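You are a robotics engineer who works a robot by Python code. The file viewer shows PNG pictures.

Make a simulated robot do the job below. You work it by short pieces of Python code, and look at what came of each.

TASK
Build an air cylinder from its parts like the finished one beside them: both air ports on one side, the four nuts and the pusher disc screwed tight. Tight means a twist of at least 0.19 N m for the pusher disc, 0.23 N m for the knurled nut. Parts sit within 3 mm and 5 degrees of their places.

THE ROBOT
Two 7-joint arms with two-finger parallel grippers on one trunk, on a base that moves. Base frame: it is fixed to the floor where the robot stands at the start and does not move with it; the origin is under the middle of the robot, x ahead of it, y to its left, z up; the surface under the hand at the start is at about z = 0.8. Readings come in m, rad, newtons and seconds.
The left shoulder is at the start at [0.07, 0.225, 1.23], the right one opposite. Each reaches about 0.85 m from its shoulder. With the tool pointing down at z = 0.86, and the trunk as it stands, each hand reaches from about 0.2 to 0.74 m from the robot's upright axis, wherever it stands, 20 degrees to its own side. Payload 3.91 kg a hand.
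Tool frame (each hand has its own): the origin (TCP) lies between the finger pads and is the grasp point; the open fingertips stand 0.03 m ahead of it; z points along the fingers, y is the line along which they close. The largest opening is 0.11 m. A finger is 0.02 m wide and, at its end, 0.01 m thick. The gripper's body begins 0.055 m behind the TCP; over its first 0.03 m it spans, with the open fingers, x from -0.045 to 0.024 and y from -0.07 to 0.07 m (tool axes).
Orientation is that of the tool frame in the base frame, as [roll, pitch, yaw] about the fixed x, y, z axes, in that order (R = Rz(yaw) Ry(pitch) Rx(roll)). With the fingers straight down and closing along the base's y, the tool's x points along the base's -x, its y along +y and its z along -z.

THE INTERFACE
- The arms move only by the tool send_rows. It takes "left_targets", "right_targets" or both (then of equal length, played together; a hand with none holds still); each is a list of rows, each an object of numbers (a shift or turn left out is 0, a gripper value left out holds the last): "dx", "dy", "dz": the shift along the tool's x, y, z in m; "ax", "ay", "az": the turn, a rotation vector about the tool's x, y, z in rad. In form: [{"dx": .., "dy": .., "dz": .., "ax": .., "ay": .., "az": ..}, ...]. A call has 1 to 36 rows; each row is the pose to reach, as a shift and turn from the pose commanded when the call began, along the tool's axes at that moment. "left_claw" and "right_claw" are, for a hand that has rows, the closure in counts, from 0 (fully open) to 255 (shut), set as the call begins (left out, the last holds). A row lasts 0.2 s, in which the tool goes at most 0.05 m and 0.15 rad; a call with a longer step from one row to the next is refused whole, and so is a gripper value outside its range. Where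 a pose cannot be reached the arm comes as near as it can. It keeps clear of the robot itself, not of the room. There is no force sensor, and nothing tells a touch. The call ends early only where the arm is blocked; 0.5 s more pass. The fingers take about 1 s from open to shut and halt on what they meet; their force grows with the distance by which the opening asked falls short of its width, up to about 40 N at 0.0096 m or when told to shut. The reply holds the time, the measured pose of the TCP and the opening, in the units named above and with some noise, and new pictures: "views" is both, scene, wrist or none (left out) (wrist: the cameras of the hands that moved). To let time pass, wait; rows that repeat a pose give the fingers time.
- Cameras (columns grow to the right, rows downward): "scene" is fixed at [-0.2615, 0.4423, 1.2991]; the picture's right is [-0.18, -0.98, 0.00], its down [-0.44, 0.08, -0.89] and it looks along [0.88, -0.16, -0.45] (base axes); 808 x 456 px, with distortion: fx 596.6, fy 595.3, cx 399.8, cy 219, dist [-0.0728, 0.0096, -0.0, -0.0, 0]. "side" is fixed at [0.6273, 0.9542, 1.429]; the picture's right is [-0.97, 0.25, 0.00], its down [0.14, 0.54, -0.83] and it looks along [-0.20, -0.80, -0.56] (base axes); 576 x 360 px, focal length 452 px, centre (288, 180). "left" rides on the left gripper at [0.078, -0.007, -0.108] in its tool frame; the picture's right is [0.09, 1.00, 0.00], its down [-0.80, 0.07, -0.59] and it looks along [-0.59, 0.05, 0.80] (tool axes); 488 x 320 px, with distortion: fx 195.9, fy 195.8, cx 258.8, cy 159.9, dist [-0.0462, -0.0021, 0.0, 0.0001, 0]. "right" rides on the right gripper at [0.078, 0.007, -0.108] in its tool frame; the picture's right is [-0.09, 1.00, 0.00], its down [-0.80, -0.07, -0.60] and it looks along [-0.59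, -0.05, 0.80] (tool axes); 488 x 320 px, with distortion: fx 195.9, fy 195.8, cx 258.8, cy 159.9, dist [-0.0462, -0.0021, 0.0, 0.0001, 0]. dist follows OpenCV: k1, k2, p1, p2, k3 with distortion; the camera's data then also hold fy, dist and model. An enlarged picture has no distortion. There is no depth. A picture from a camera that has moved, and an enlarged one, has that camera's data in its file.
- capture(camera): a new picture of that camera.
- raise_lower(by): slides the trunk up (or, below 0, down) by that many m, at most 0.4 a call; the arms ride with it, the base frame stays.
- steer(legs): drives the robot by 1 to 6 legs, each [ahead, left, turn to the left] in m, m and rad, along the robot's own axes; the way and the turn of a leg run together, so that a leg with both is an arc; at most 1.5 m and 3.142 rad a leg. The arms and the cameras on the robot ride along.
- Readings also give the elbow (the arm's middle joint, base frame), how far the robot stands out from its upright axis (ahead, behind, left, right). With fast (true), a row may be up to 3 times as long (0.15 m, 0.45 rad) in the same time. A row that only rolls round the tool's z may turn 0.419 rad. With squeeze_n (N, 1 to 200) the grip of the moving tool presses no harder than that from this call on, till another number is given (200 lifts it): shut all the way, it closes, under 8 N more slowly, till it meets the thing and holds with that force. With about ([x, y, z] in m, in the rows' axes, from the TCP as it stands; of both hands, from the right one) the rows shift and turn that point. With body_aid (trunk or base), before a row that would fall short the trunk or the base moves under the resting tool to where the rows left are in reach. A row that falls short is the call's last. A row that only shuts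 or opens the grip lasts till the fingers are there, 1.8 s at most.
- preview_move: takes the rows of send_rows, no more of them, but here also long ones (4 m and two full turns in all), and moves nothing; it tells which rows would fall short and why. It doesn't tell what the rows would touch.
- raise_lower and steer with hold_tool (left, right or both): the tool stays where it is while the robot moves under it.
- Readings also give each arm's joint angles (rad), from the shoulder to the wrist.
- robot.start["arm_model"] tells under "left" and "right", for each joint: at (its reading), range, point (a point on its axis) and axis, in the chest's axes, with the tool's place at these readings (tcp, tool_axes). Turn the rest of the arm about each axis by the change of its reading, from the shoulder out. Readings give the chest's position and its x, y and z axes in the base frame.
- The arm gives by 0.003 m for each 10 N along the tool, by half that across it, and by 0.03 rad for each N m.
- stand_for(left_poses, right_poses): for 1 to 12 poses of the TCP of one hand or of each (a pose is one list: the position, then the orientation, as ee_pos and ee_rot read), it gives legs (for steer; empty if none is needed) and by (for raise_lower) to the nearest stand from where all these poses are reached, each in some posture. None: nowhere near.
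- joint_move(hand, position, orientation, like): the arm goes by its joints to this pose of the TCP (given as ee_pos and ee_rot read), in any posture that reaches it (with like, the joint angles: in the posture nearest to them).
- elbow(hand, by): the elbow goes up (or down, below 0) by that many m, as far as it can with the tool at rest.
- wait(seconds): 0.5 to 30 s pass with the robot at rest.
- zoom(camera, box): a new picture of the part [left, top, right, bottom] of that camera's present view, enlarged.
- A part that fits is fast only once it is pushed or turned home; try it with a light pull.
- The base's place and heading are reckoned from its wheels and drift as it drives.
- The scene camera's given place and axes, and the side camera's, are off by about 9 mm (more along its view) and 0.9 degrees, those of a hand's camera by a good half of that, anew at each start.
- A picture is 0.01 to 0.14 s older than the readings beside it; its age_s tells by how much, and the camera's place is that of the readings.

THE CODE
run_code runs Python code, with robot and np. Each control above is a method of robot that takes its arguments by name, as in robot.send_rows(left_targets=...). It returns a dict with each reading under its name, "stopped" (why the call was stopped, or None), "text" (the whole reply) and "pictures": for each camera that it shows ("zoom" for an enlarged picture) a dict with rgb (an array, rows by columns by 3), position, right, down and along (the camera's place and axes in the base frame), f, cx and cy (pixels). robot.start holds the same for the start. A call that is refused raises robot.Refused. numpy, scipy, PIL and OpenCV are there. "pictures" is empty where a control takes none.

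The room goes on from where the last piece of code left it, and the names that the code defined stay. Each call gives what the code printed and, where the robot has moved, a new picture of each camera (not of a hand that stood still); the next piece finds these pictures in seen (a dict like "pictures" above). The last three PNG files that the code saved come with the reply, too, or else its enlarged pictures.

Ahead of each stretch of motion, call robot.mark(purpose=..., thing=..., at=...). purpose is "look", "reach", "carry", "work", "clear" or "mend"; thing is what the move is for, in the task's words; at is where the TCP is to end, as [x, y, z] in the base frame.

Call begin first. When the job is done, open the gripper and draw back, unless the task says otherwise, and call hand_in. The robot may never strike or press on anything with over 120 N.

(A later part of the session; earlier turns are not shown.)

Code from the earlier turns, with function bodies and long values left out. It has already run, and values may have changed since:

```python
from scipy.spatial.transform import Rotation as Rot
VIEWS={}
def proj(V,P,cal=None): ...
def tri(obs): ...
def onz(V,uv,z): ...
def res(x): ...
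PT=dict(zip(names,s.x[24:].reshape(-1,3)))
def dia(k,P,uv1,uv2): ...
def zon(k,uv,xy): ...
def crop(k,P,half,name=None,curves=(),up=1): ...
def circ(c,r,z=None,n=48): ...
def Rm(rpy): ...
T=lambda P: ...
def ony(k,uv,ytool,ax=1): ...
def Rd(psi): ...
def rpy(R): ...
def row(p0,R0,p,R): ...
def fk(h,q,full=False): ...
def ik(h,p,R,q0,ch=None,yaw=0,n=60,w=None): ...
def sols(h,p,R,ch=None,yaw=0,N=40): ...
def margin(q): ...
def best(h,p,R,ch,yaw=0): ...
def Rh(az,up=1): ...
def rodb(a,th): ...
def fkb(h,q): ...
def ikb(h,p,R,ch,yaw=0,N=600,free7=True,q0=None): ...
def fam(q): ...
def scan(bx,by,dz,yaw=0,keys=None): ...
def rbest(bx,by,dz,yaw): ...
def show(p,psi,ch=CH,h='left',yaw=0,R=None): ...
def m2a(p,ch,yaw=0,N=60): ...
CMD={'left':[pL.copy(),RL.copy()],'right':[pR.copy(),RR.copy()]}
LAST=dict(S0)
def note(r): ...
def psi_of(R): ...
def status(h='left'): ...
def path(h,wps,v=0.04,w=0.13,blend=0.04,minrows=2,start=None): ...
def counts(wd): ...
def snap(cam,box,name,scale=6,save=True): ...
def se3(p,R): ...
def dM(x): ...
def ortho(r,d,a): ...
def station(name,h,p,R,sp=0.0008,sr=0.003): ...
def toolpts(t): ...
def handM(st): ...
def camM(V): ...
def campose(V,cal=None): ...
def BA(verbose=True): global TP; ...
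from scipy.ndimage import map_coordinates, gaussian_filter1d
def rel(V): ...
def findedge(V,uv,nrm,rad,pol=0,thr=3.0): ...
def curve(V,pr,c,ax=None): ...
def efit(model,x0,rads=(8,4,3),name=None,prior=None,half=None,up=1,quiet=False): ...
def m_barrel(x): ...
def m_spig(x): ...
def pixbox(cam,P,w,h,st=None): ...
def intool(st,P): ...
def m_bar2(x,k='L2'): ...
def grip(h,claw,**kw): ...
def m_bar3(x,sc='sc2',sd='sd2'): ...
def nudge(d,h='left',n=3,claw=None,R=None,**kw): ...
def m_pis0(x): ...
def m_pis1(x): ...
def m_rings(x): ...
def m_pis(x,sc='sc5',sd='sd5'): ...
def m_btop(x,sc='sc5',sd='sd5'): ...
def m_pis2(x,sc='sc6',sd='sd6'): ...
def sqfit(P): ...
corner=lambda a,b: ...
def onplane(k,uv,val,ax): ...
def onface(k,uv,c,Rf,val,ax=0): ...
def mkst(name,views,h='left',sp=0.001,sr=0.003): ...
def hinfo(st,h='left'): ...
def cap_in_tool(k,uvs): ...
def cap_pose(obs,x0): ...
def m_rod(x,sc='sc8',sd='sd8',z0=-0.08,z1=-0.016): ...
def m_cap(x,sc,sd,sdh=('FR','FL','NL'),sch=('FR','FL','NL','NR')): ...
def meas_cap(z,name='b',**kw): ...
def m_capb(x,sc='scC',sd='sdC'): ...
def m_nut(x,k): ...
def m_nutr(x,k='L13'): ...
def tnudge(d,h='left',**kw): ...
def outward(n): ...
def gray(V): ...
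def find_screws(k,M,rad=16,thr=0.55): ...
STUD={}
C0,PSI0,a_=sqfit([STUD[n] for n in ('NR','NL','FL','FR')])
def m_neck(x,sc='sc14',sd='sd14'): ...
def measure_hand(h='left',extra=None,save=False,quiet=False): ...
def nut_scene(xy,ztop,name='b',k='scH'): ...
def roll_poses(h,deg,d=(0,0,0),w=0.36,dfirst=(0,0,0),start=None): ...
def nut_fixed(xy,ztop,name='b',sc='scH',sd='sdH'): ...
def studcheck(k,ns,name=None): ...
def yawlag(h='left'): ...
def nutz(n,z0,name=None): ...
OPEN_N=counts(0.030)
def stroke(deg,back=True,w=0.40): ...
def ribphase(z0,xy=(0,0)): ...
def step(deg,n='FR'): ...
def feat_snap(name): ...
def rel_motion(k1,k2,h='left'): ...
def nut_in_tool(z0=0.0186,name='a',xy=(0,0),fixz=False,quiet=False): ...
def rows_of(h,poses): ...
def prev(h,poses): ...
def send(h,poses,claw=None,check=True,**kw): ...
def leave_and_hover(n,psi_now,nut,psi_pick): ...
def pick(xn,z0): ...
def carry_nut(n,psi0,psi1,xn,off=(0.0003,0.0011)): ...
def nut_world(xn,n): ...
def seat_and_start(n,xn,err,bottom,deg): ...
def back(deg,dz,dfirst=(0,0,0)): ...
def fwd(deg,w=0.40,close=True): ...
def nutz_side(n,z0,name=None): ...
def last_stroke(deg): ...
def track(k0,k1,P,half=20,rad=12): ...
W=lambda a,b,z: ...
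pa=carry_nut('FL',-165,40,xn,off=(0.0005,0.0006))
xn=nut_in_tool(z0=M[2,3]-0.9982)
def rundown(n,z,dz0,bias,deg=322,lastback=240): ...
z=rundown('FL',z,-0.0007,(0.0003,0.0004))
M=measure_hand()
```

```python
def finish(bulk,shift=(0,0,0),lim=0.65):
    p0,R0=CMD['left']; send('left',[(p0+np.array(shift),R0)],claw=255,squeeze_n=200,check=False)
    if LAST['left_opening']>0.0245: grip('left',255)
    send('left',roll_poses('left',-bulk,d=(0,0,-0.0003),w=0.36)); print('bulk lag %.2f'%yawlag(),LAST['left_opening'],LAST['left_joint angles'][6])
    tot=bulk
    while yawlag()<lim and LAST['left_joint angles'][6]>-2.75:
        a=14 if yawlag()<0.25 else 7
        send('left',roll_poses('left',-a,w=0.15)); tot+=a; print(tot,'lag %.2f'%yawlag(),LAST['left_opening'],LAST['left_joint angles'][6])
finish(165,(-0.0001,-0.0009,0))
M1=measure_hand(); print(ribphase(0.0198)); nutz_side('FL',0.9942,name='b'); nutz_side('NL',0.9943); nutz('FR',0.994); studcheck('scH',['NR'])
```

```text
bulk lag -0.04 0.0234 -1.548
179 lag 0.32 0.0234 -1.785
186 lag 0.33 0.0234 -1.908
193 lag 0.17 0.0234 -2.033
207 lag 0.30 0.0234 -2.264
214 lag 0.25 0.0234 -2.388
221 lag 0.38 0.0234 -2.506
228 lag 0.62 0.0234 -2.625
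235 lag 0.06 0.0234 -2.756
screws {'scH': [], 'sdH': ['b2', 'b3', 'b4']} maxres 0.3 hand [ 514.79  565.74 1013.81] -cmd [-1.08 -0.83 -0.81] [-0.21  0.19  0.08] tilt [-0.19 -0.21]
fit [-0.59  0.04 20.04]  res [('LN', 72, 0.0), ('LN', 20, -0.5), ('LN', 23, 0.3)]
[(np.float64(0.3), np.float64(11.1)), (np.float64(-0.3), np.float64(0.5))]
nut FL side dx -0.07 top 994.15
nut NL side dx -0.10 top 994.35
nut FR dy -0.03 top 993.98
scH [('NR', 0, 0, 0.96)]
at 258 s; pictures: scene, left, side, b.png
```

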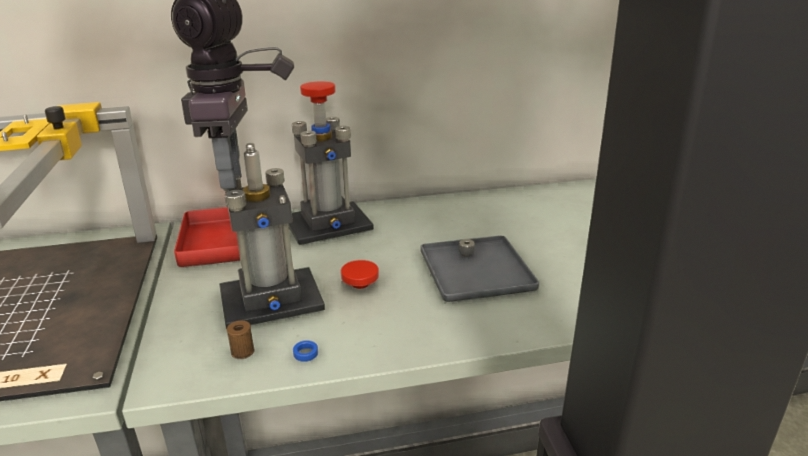

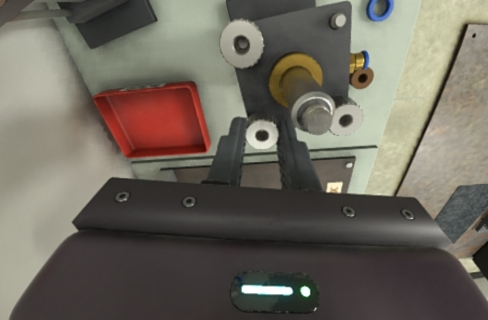

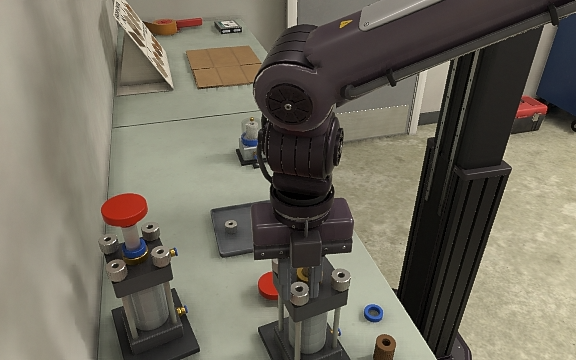

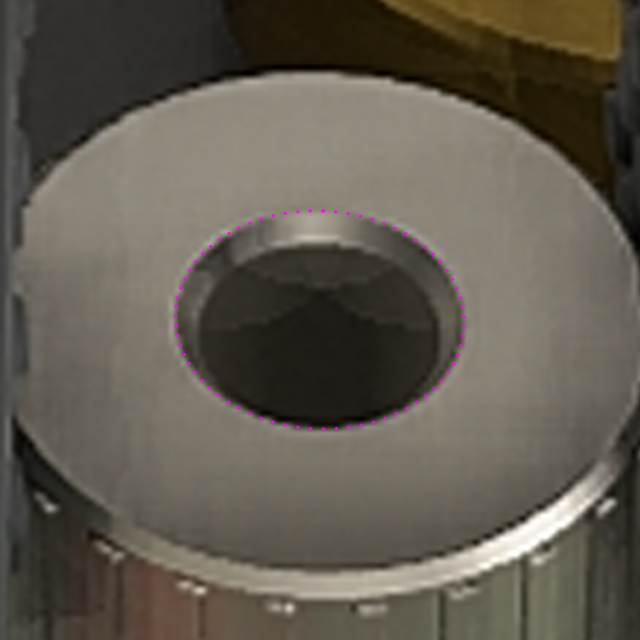

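```python
def capcheck(tag,ref='sc12'):
    snap('scene',pixbox('scene',[*C0,0.975],110,110),tag)
    for nm,P in dict(port=W(-0.0565,0,0.9582),bush=W(-0.018,0,0.984),cNLbot=W(-0.04,0.036,0.9445),cNRbot=W(-0.04,-0.036,0.9445),barrelL=W(-0.03,0.026,0.935)).items():
        print(nm,[track(ref,k,P) for k in ('sc15',tag)])
capcheck('sc16'); snap('side',pixbox('side',[*C0,0.965],96,100),'sd16')
for nm,P in dict(cFLbot=W(0.037,0.039,0.9445),cNLbot=W(-0.037,0.04,0.9445),cFRbot=W(0.04,-0.035,0.9445)).items(): print(nm,track('sd15','sd16',P))
```

```text
port [(-0.06, -0.17, 1.0), (-0.2, -0.22, 1.0)]
bush [(0.53, -0.2, 0.98), (0.36, -0.24, 0.97)]
cNLbot [(-0.05, -0.25, 0.97), (-0.06, -0.21, 0.96)]
cNRbot [(-0.03, -0.07, 0.99), (-0.09, -0.18, 0.99)]
barrelL [(-0.13, -0.24, 0.99), (-0.16, -0.25, 0.99)]
cFLbot (0.03, 0.18, 1.0)
cNLbot (0.08, 0.11, 1.0)
cFRbot (0.01, 0.01, 1.0)
at 258 s; pictures: sc16.png, sd16.png
```

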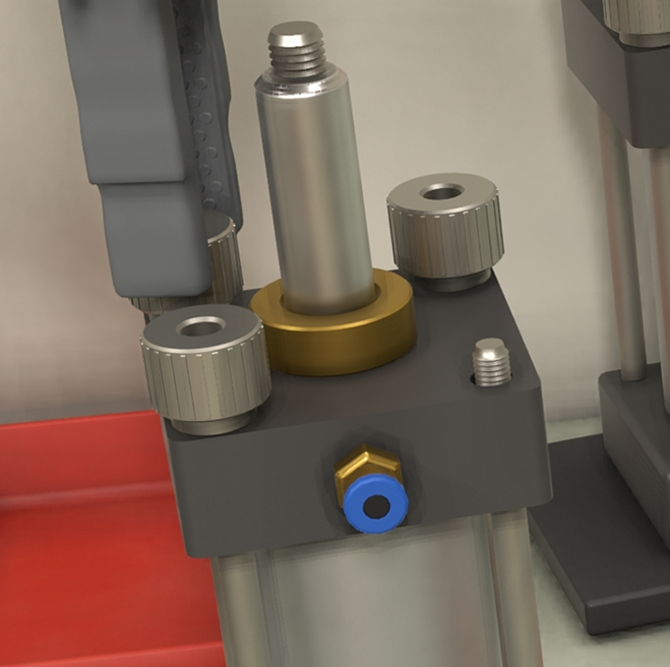

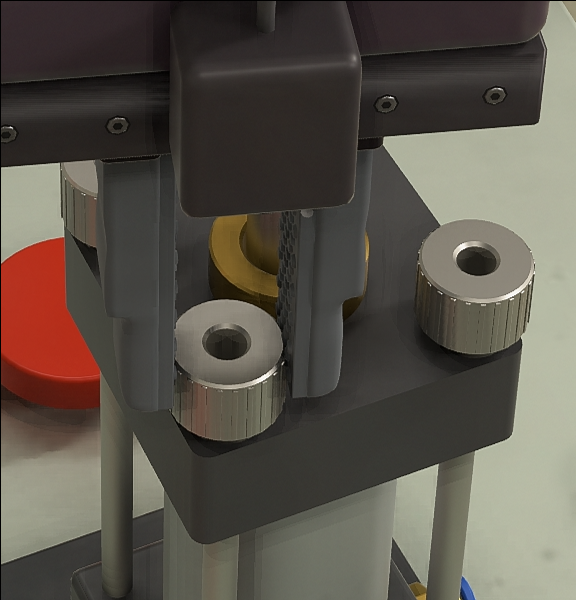

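```python
def worldribs(n,z,cam='side',span=45):
    snap(cam,pixbox(cam,[*STUD[n],0.99],96 if cam=='side' else 134,60 if cam=='side' else 75),'wr',save=False); V=VIEWS['wr']; p,_=campose(V); a0=np.arctan2(*(p[:2]-STUD[n])[::-1]); a=a0+np.radians(np.arange(-span,span,0.25)); out=[]
    uv=proj(V,np.c_[STUD[n][0]+0.0127*np.cos(a),STUD[n][1]+0.0127*np.sin(a),np.full(len(a),z-0.0011)]); top=map_coordinates(gray(V),[uv[:,1]-.5,uv[:,0]-.5],order=1)
    prof=0
    for dz in np.arange(0.003,0.014,0.001):
        uv=proj(V,np.c_[STUD[n][0]+0.0126*np.cos(a),STUD[n][1]+0.0126*np.sin(a),np.full(len(a),z-dz)]); prof=prof+map_coordinates(gray(V),[uv[:,1]-.5,uv[:,0]-.5],order=1)
    for pr in (top,abs(np.gradient(prof))):
        pr=pr-gaussian_filter1d(pr,30); zc=(pr*np.hanning(len(a))*np.exp(24j*a)).sum(); out.append((round(float(np.degrees(np.angle(zc))/24),1),round(float(abs(zc)/len(a)),1)))
    return out
print('world',worldribs('FL',0.99415))
send('left',roll_poses('left',-5,w=0.1)); print('lag %.2f'%yawlag(),LAST['left_opening'],LAST['left_joint angles'][6]); M=measure_hand(); print('hand',ribphase(0.0198),'world',worldribs('FL',0.99415))
```

```text
world [(-5.7, 3.9), (6.9, 0.4)]
lag 0.41 0.0234 -2.834
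screws {'scH': ['s1', 's2', 's3'], 'sdH': ['b2', 'b3', 'b4']} maxres 0.7 hand [ 514.62  565.22 1013.62] -cmd [-1.25 -1.35 -1.  ] [-0.48  0.4   0.77] tilt [-0.4  -0.48]
fit [-0.47  0.03 19.97]  res [('LN', 72, -0.0), ('LN', 20, -0.5), ('LN', 23, 0.2)]
hand [(np.float64(0.1), np.float64(11.0)), (np.float64(-0.6), np.float64(0.5))] world [(5.4, 2.7), (3.7, 0.5)]
at 259 s; pictures: scene, left, side, 738_zoom.png, 739_zoom.png, 740_zoom.png
```

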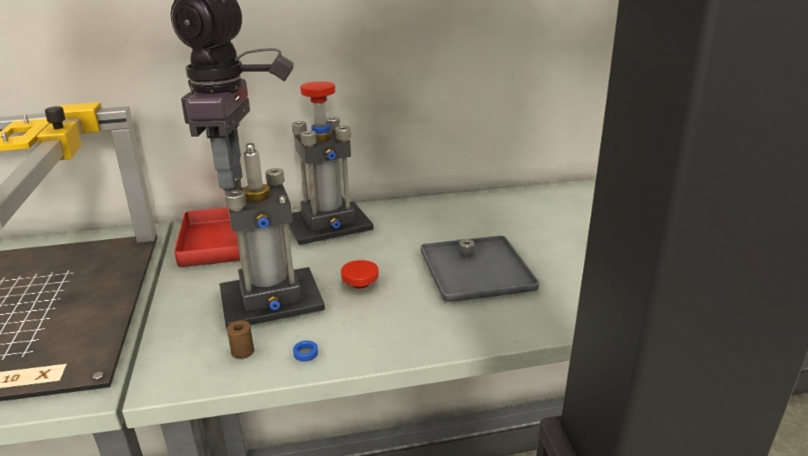

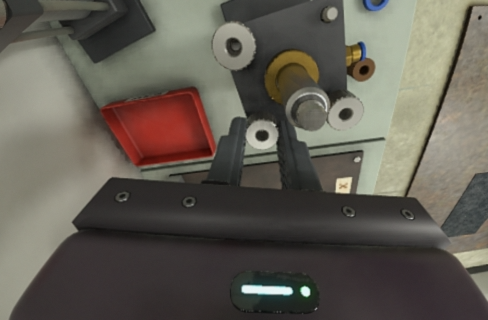

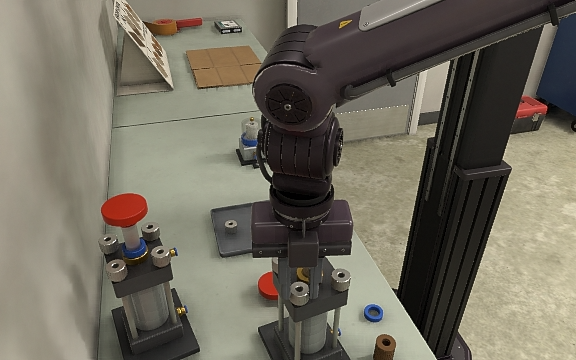

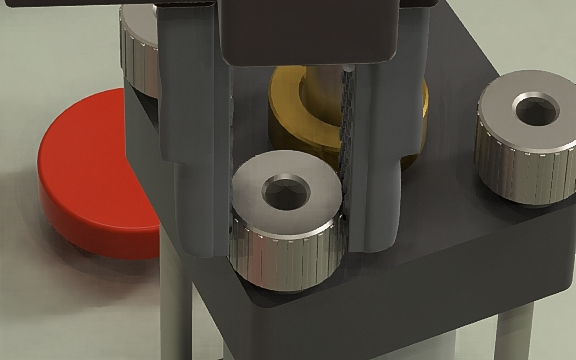

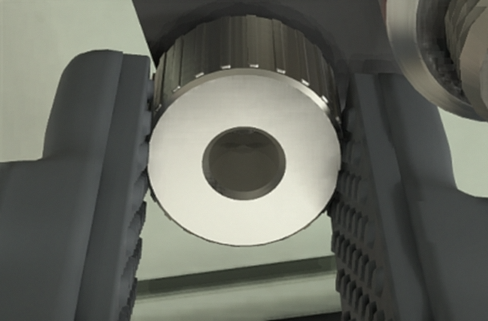

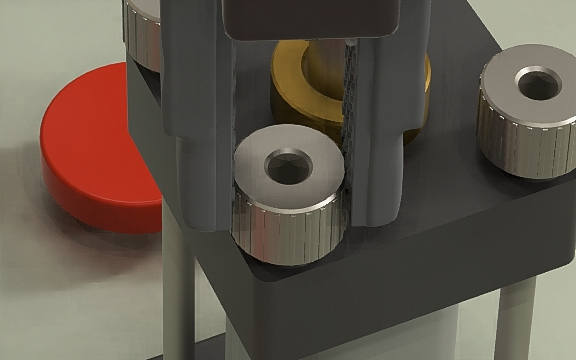

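```python
l0=yawlag(); grip('left',OPEN_N,squeeze_n=25); print('spring-back %.2f'%(l0-yawlag()))
send('left',roll_poses('left',100,d=(0,0,0.0003),w=0.40)); grip('left',255,squeeze_n=200); print('start lag %.2f'%yawlag(),ribphase(0.0198))
def snug(n,a,z=0.9941):
    send('left',roll_poses('left',-a,w=0.15)); l=yawlag(); M=measure_hand(quiet=True); lv=np.degrees(Rot.from_matrix(M[:3,:3]@CMD['left'][1].T).as_rotvec()[2])
    print('lag %.2f vision %.2f'%(l,lv),LAST['left_opening'],'j7',LAST['left_joint angles'][6],'ribs',ribphase(0.0198)); return l,lv
l=snug('FL',25); nutz_side('FL',0.9941,name='b')
```

```text
spring-back 0.57
fit [-0.33  0.05 20.5 ]  res [('LN', 72, 0.0), ('LN', 20, -0.4), ('LN', 24, 0.2)]
start lag -0.00 [(np.float64(3.1), np.float64(0.2)), (np.float64(-6.0), np.float64(0.9))]
fit [-0.25  0.   19.82]  res [('LN', 65, -0.1), ('LN', 20, 0.9), ('LN', 21, 0.0)]
lag 0.47 vision 0.55 0.0233 j7 -1.538 ribs [(np.float64(-2.1), np.float64(1.3)), (np.float64(0.1), np.float64(0.9))]
nut FL side dx 0.00 top 994.10
at 264 s; pictures: scene, left, side, b.png
```

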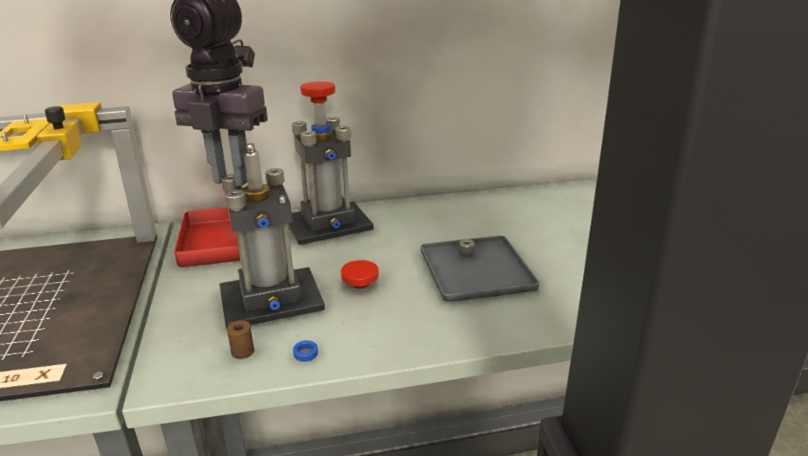

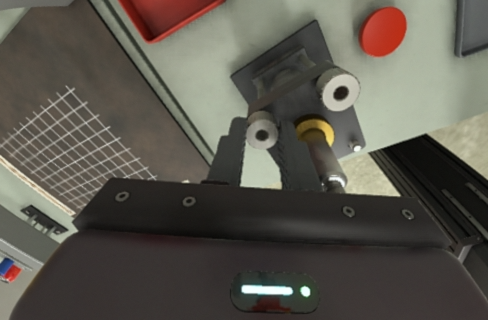

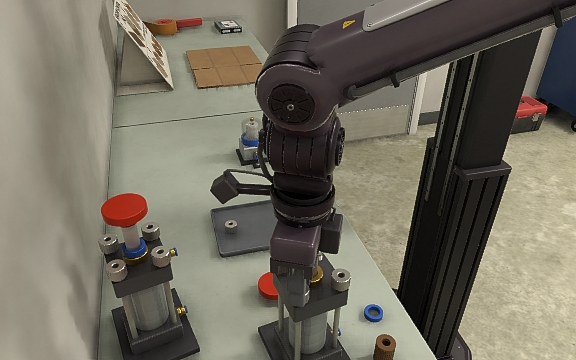

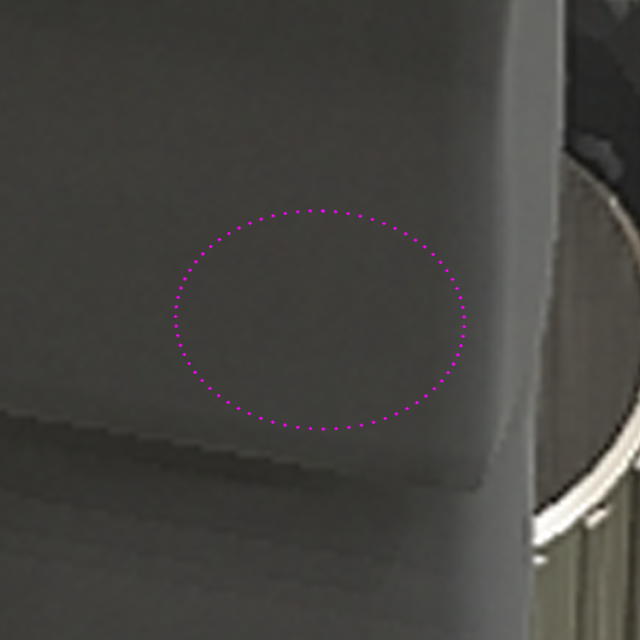

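```python
l=snug('FL',30); nutz('FL',0.9941,name='b')
```

```text
fit [-0.22  0.03 20.33]  res [('LN', 72, -0.0), ('LN', 20, -0.8), ('LN', 18, 0.3)]
lag 0.74 vision 0.82 0.0235 j7 -2.053 ribs [(np.float64(-3.7), np.float64(5.8)), (np.float64(-1.5), np.float64(1.0))]
nut FL dy 0.10 top 993.97
at 266 s; pictures: scene, left, side, b.png
```

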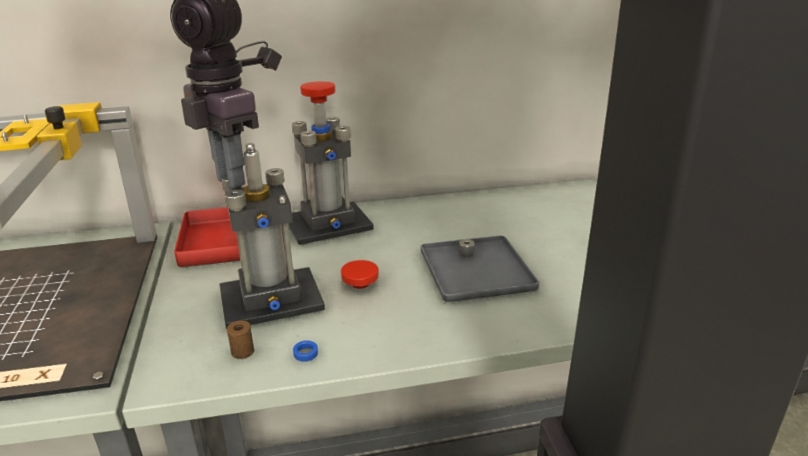

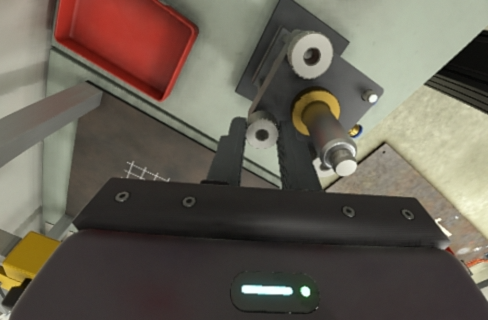

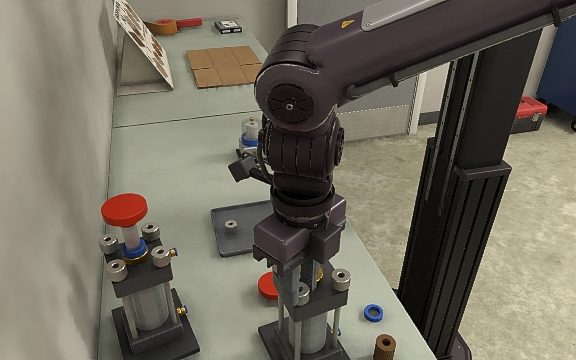

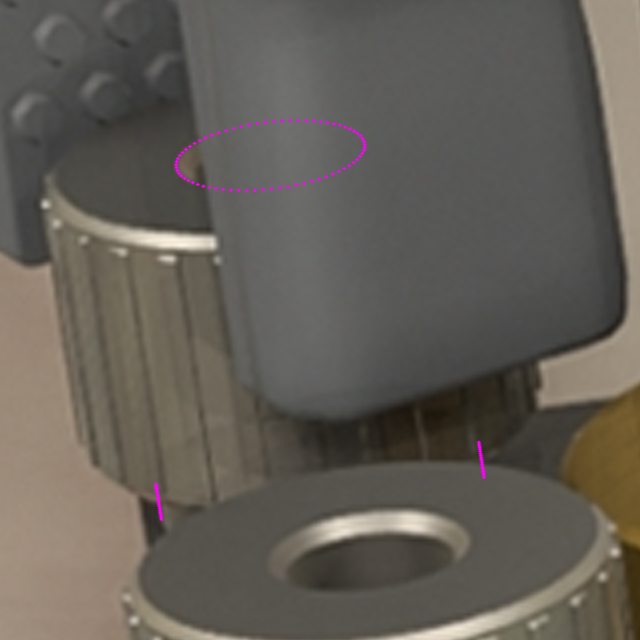

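```python
l0=yawlag(); robot.mark(purpose='clear',thing='third knurled nut',at=[*(STUD['FL']+0.03*outward('FL')),1.045])
grip('left',OPEN_N,squeeze_n=25); print('spring-back %.2f'%(l0-yawlag()),LAST['left_opening'])
robot.mark(purpose='reach',thing='fourth knurled nut',at=[*PT['nutA'][:2],0.846])
p0,R0=CMD['left']; o=outward('FL'); N=PT['nutA']; tgt=np.array([N[0]+0.0012,N[1]+0.0018,N[2]+0.0186+0.012]); ps=psi_of(R0)-360; print(ps)
pa=path('left',[(p0+[0,0,0.014],R0),(np.r_[p0[:2]+0.03*o,1.045],Rd(ps+12)),([0.575,0.53,1.045],Rd(ps+35)),([0.56,0.38,1.03],Rd(ps+80)),([tgt[0],tgt[1],0.91],Rd(-95)),(tgt,Rd(-95))],v=0.04,w=0.14,blend=0.02); print(len(pa))
send('left',pa); status()
z0=LAST['left_ee_pos'][2]-0.001-N[2]; print(z0); xn=nut_in_tool(z0=z0)
```

```text
spring-back 0.92 0.0321
-237.0
22
left t 272.3 stopped None cmd [0.5662 0.2141 0.8582] psi -95.0 err mm [-1.4 -3.3  1. ] deg [-0.28  0.12 -0.09] open 0.0301 q [0.895, 0.133, -1.66, 1.014, -1.031, -0.459, 0.691] chest [0.1466, 0.1952, 1.4459]
0.030614884696861577
fit [-0.68 -0.14 31.86]  res [('LN', 63, 0.1), ('LN', 20, -0.5), ('LN', 23, 0.0)]
at 272 s; pictures: scene, left, side, a.png
```

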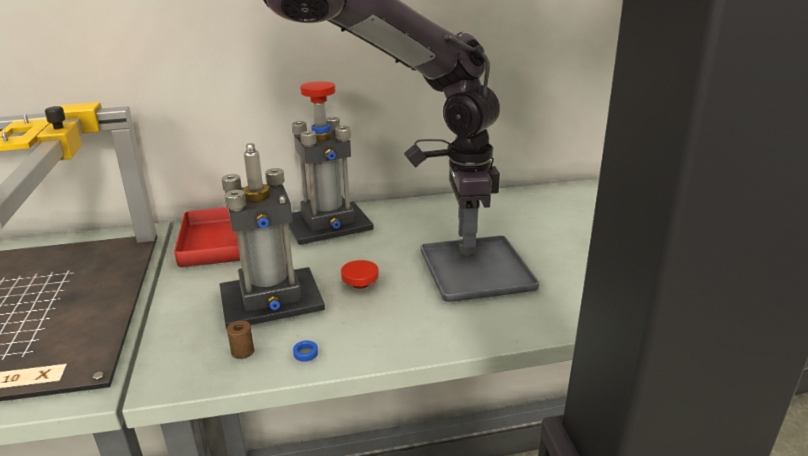

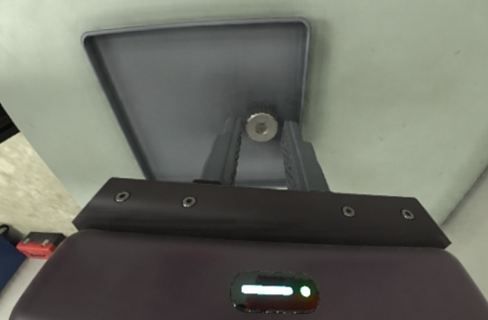

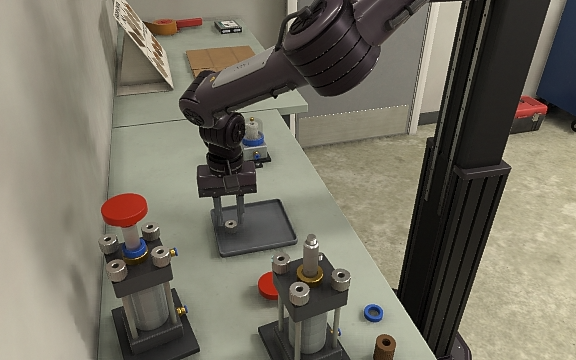

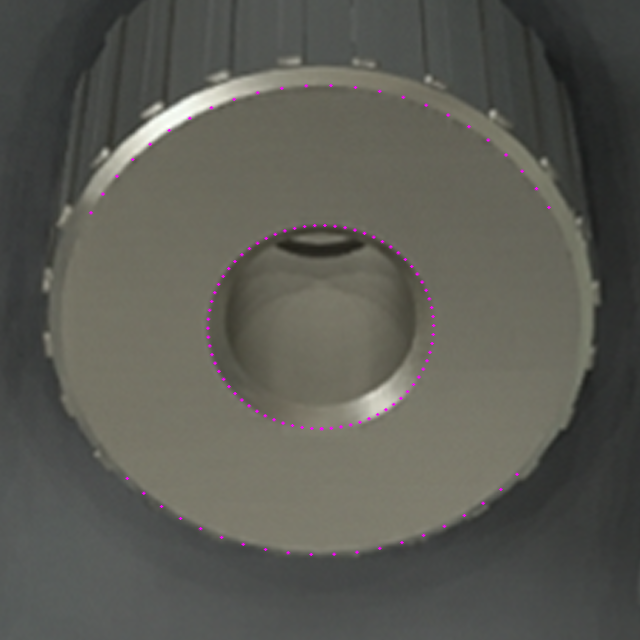

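```python
xn=pick(xn,z0)
robot.mark(purpose='carry',thing='fourth knurled nut onto its tie rod',at=[*STUD['NR'],1.017])
pa=carry_nut('NR',-95,31,xn,off=(0.0005,0.0012)); print(len(pa))
send('left',pa); status()
xn=nut_in_tool(z0=xn[2],xy=xn[:2]); b,x=nut_world(xn,'NR')
```

```text
opening 0.024
fit [-0.34 -0.03 18.33]  res [('LN', 63, 0.0), ('LN', 20, -0.5), ('LN', 23, 0.1)]
23
left t 280.0 stopped None cmd [0.4664 0.4968 1.0246] psi 31.0 err mm [-0.1 -3.3 -0.1] deg [-0.3   0.22 -0.14] open 0.024 q [1.112, 1.29, -1.662, 2.091, -1.152, -0.361, 2.838] chest [0.1455, 0.1986, 1.4476]
fit [-0.29 -0.02 18.18]  res [('LN', 60, -0.0), ('LN', 20, 0.1), ('LN', 20, -0.0)]
screws {'scH': ['s1', 's2', 's3', 's4'], 'sdH': ['b1', 'b2', 'b4']} maxres 0.4 hand [ 465.77  496.17 1024.5 ] -cmd [-0.65 -0.64 -0.13] [-0.36  0.35 -0.03] tilt [-0.35 -0.36]
nut bottom via hand [465.79 496.05 984.32] - stud [-0.44  0.29]
fit [466.17 495.94 984.08]  res [('scH', 13, 0.3), ('scH', 20, 0.1), ('scH', 69, -0.3), ('sdH', 8, 0.1), ('sdH', 0, None), ('sdH', 5, -0.8)]
direct - stud [-0.06  0.18]
at 280 s; pictures: scene, left, side, a.png, b.png
```

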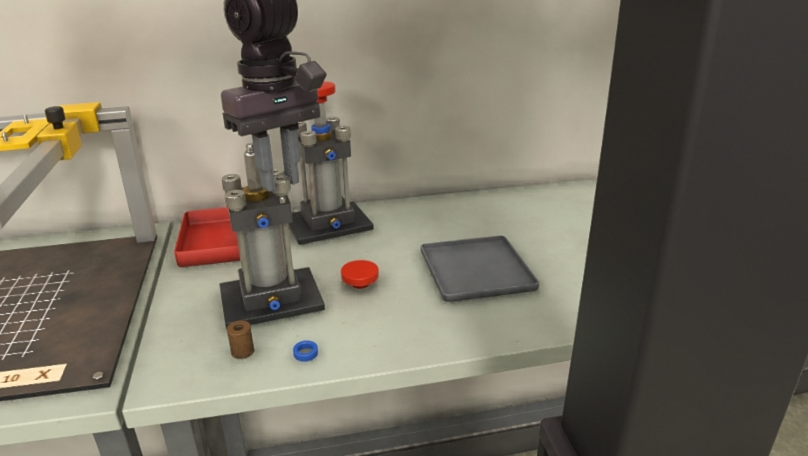

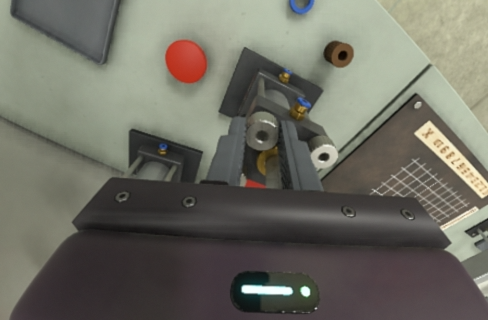

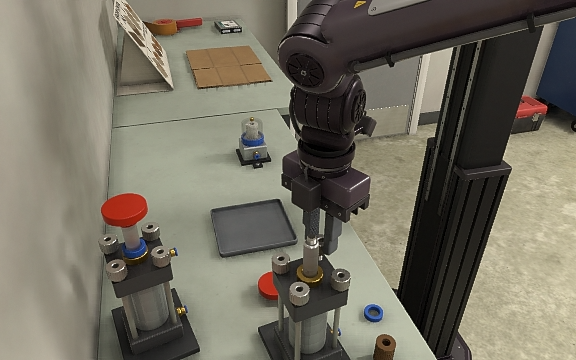

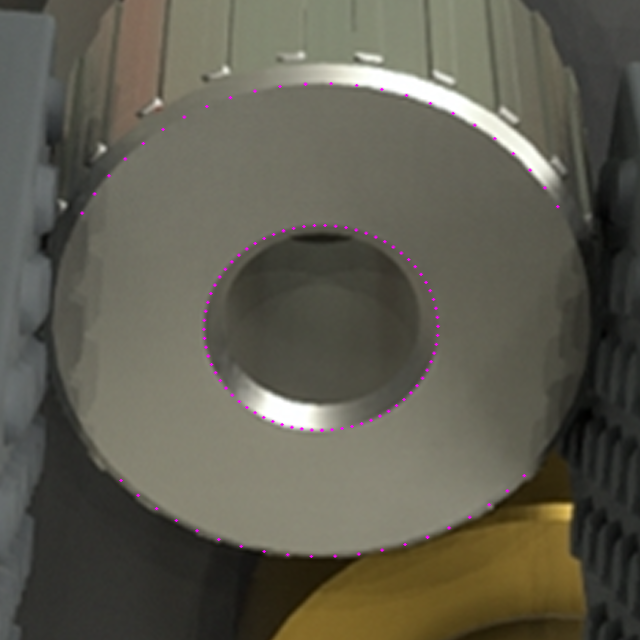

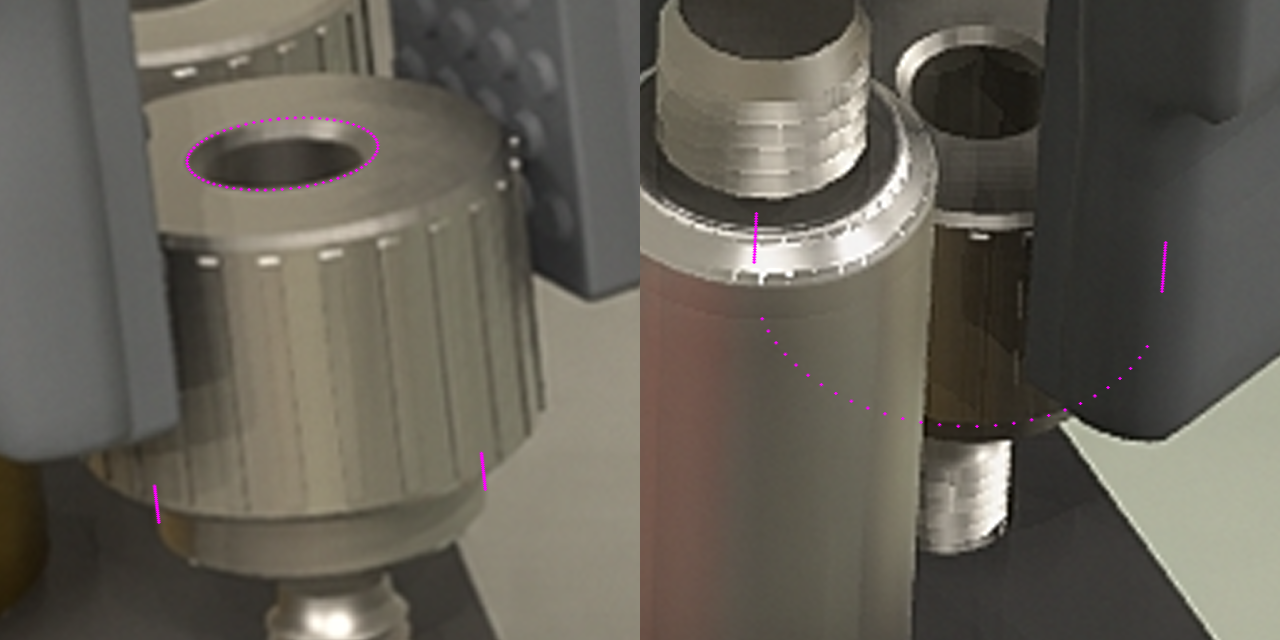

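```python
z=seat_and_start('NR',np.array([-0.0003,0,0.018]),(-0.0004,0.00025),0.9843,324)
grip('left',OPEN_N); status(); M=measure_hand(); xn=nut_in_tool(z0=M[2,3]-0.9982); print('hand-stud',(M[:2,3]-STUD['NR'])*1000)
```

```text
nut NR dy 0.15 top 999.17
[-0.6 -0.1  0.7]
lag -0.10 j7 -2.793 [-1.4 -0.7 -0. ]
left t 286.0 stopped None cmd [0.467  0.4964 1.0151] psi 67.0 err mm [ 1.1 -3.2 -1.2] deg [-0.15  0.23 -0.27] open 0.0303 q [1.395, 1.243, -2.021, 2.077, -1.038, -0.332, -2.794] chest [0.1468, 0.1967, 1.4467]
screws {'scH': ['s1', 's2', 's3', 's4'], 'sdH': ['b1', 'b2', 'b3', 'b4']} maxres 0.6 hand [ 465.99  494.81 1014.22] -cmd [-0.97 -1.62 -0.88] [-0.5   0.47 -0.2 ] tilt [-0.47 -0.5 ]
fit [-0.94  0.47 16.31]  res [('LN', 72, -0.0), ('LN', 20, -0.4), ('LN', 23, 0.2)]
hand-stud [-0.2386 -0.9472]
at 286 s; pictures: scene, left, side, b.png, a.png
```

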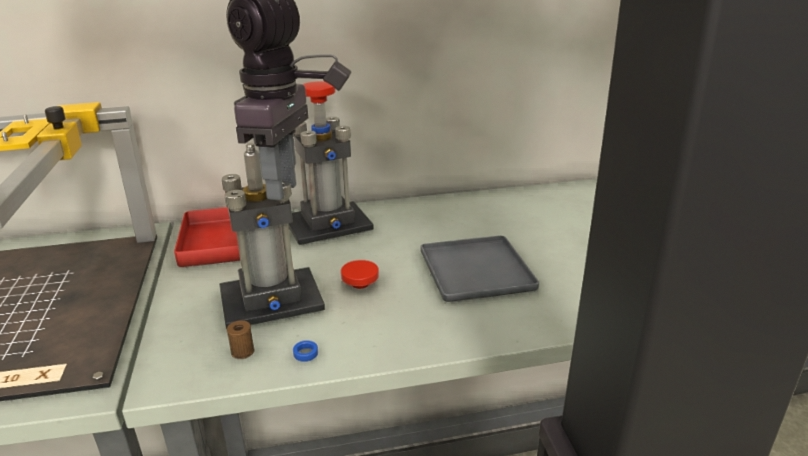

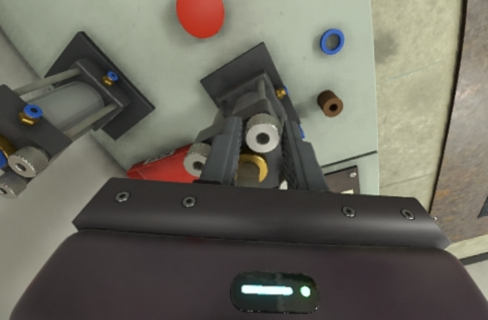

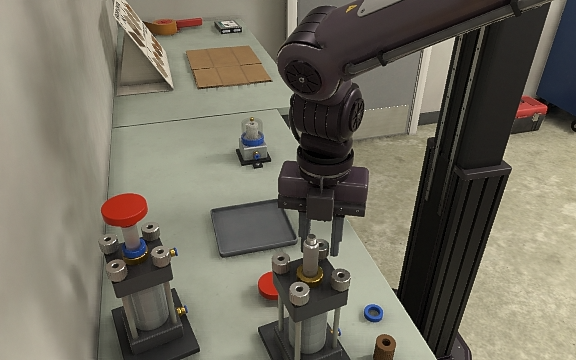

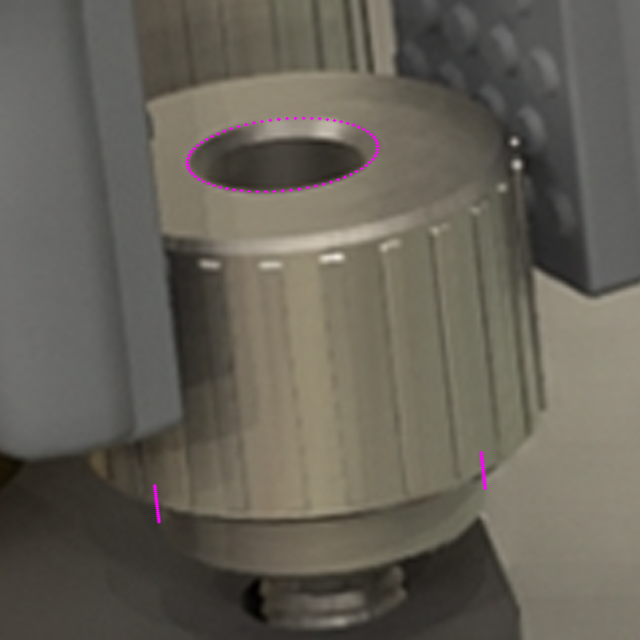

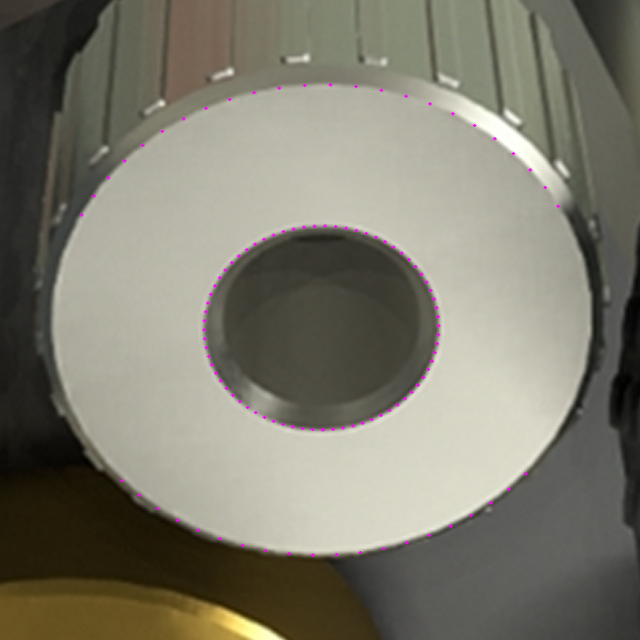

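```python
deg=324
back(deg,0.0009,dfirst=(0,0.0003,0)); z=nutz('NR',0.998)
for i in range(3):
    fwd(deg); l0=yawlag(); grip('left',OPEN_N); print('  spring-back %.2f'%(l0-yawlag()))
    back(deg if i<2 else 215,0.00125*deg/360 if i<2 else 0.0005)
    if i<2:
        z1=nutz('NR',z-0.0011,name='b')
        if z-z1<0.0008: print('little advance'); break
        z=z1
M=measure_hand(); xn=nut_in_tool(z0=M[2,3]-0.9947); print('hand-stud',(M[:2,3]-STUD['NR'])*1000,'top',(M[2,3]-xn[2])*1000)
```

```text
back: open 0.0303 j7 2.827 [-0.4 -1.8 -0.7]
nut NR dy 0.16 top 998.08
  fwd: lag -0.33 open 0.0244 t 294.3 j7 -2.796 [-1.2 -0.3 -0.7]
  spring-back 0.00
  back: open 0.0304 j7 2.833 [ 0.   0.1 -2.1]
nut NR dy 0.11 top 996.94
  fwd: lag -0.10 open 0.0239 t 303.1 j7 -2.798 [-1.4 -1.  -1.6]
  spring-back 0.00
  back: open 0.0298 j7 2.836 [-1.4 -1.4 -2.2]
nut NR dy 0.14 top 995.84
  fwd: lag -0.10 open 0.0237 t 312.2 j7 -2.796 [-0.9 -0.5 -0.6]
  spring-back 0.00
  back: open 0.0303 j7 0.941 [ 0.1 -0.2 -0.6]
screws {'scH': [], 'sdH': ['s1']} maxres 0.0 hand [ 466.67  496.53 1015.24] -cmd [-0.3  -0.2  -0.14] [-0.31  0.08  0.16] tilt [-0.08 -0.31]
fit [-0.89 -0.52 20.77]  res [('LN', 69, -0.0), ('LN', 20, 0.4), ('LN', 23, -0.0)]
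hand-stud [0.4365 0.7707] top 994.4699111789454
at 316 s; pictures: scene, left, side, b.png, a.png
```

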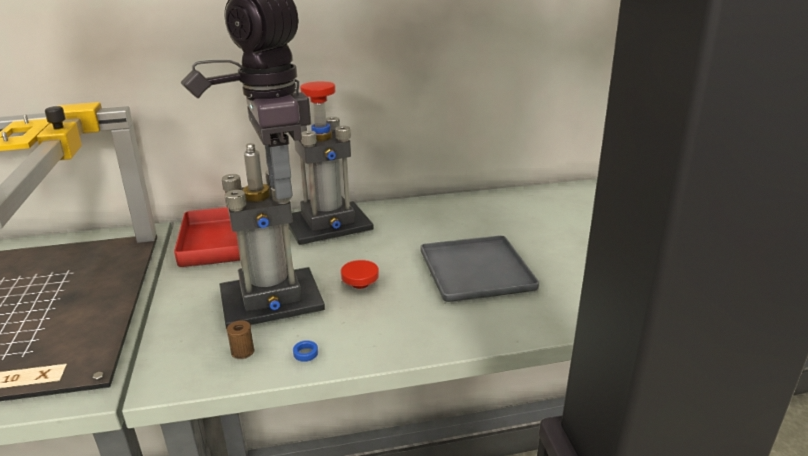

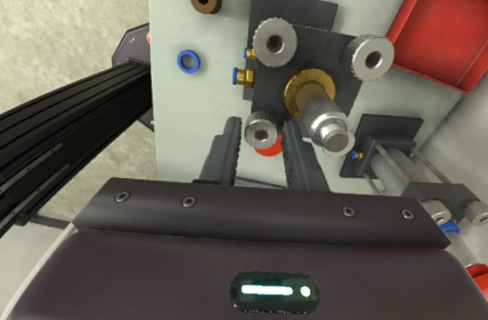

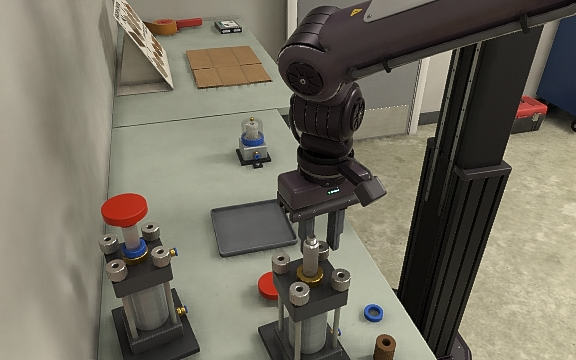

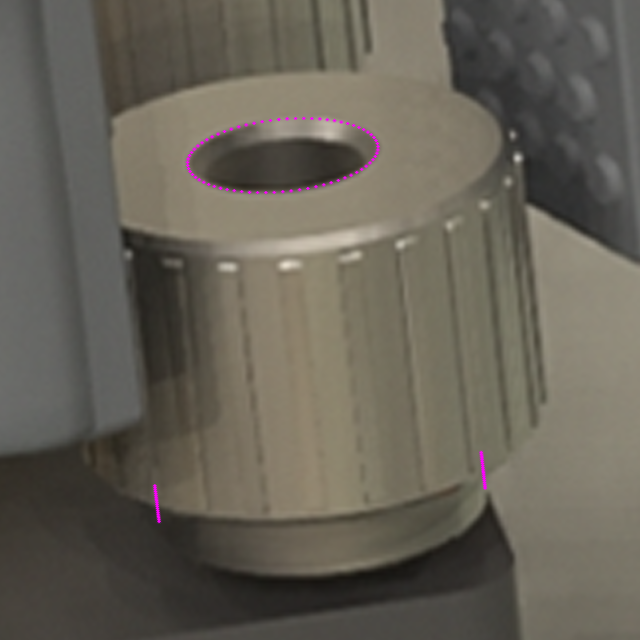

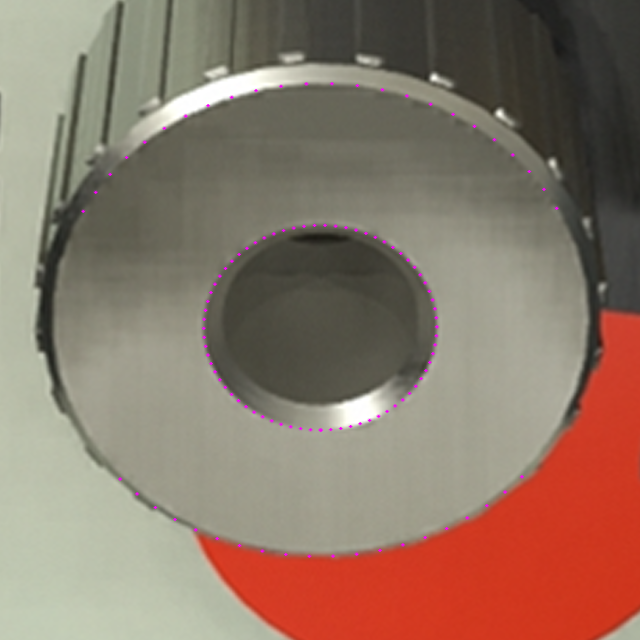

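```python
print(CMD)
status('left')
```

```text
{'left': [array([0.467 , 0.4967, 1.0154]), array([[-0.2079,  0.9781,  0.    ],
       [ 0.9781,  0.2079,  0.    ],
       [ 0.    ,  0.    , -1.    ]])], 'right': [array([ 0.5017, -0.0489,  1.368 ]), array([[-0.7654,  0.6436,  0.    ],
       [ 0.6436,  0.7654,  0.    ],
       [ 0.    ,  0.    , -1.    ]])]}
left t 315.8 stopped None cmd [0.467  0.4967 1.0154] psi -78.0 err mm [ 0.6 -3.  -0.3] deg [-0.31  0.09  0.16] open 0.0303 q [1.23, 1.281, -1.813, 2.086, -1.1, -0.354, 0.941] chest [0.1448, 0.1966, 1.4426]
at 316 s; pictures: none, as the robot has not moved
```

```python
robot.mark(purpose="work",thing="knurled nut",at=[0.4666,0.496,1.0145])
finish(70,shift=(-0.0004,-0.0007,-0.0006),lim=0.65)
status(); nutz('NR',0.9944,'nz'); nutz_side('NR',0.9944)
```

```text
bulk lag -0.03 0.0235 -0.274
84 lag 0.28 0.0235 -0.515
91 lag 0.29 0.0235 -0.635
98 lag 0.01 0.0235 -0.761
112 lag 0.20 0.0235 -1.0
126 lag 0.05 0.0235 -1.251
140 lag 0.30 0.0235 -1.489
147 lag 0.19 0.0235 -1.613
161 lag 0.21 0.0235 -1.855
175 lag 0.23 0.0235 -2.105
189 lag 0.71 0.0235 -2.311
left t 327.0 stopped None cmd [0.4666 0.496  1.0145] psi 93.0 err mm [ 0.  -1.8 -2.1] deg [ 0.   -0.02  0.71] open 0.0235 q [1.431, 1.255, -2.042, 2.1, -1.051, -0.332, -2.311] chest [0.1465, 0.1997, 1.438]
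nut NR dy -0.23 top 994.40
nut NR side dx 0.03 top 994.28
at 327 s; pictures: scene, left, side, nz.png
```

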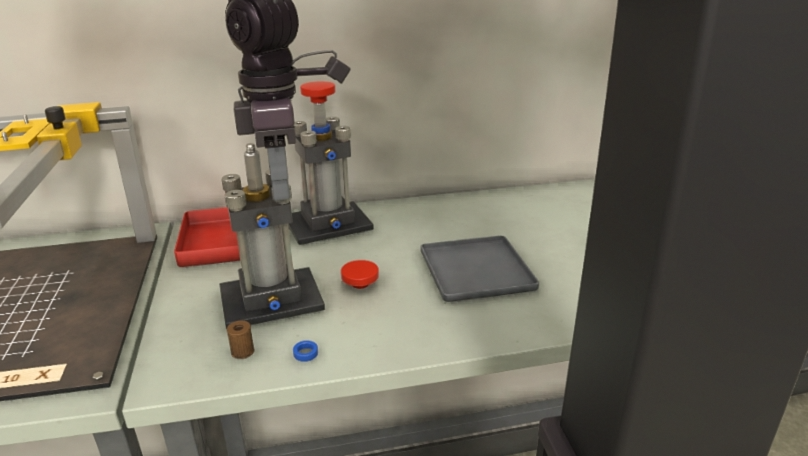

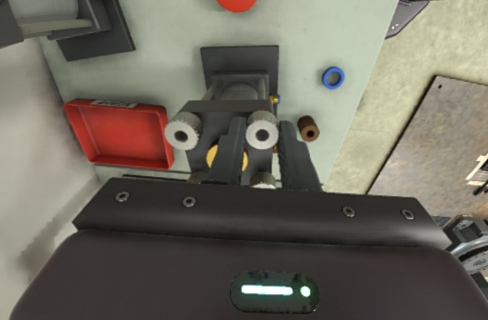

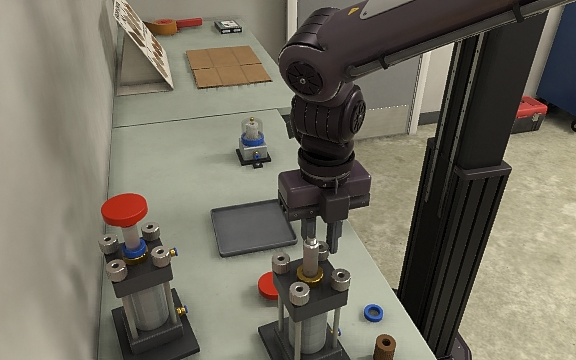

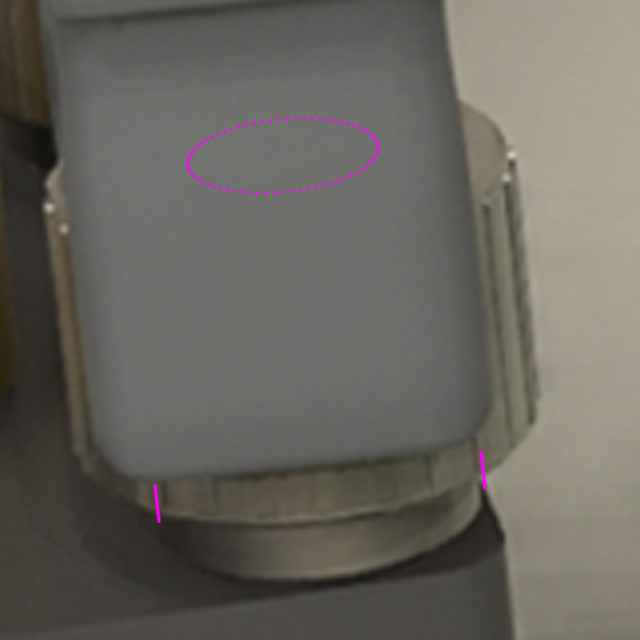

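```python
M=measure_hand(); print('vision lag',np.degrees(Rot.from_matrix(M[:3,:3]@CMD['left'][1].T).as_rotvec()[2]), ribphase(0.0198))
snug('NR',4); status()
```

```text
screws {'scH': [], 'sdH': ['b1', 'b3', 'b4']} maxres 0.6 hand [ 465.39  496.53 1012.14] -cmd [-1.17  0.5  -2.34] [-0.01  0.12  0.98] tilt [-0.12 -0.01]
fit [ 0.41  0.03 18.82]  res [('LN', 72, 0.0), ('LN', 20, -0.4), ('LN', 24, 0.2)]
vision lag 0.9812297215413579 [(np.float64(0.3), np.float64(3.6)), (np.float64(-3.1), np.float64(1.7))]
fit [ 0.23  0.01 18.97]  res [('LN', 72, 0.0), ('LN', 20, -0.4), ('LN', 23, 0.3)]
lag 0.64 vision 0.71 0.0235 j7 -2.381 ribs [(np.float64(-0.3), np.float64(3.9)), (np.float64(-3.3), np.float64(1.6))]
left t 327.6 stopped None cmd [0.4666 0.496  1.0145] psi 89.0 err mm [ 0.  -2.  -2.1] deg [-0.   -0.15  0.64] open 0.0235 q [1.433, 1.255, -2.044, 2.101, -1.051, -0.335, -2.381] chest [0.1467, 0.1997, 1.438]
at 328 s; pictures: scene, left, side, 858_zoom.png, 859_zoom.png, 860_zoom.png
```

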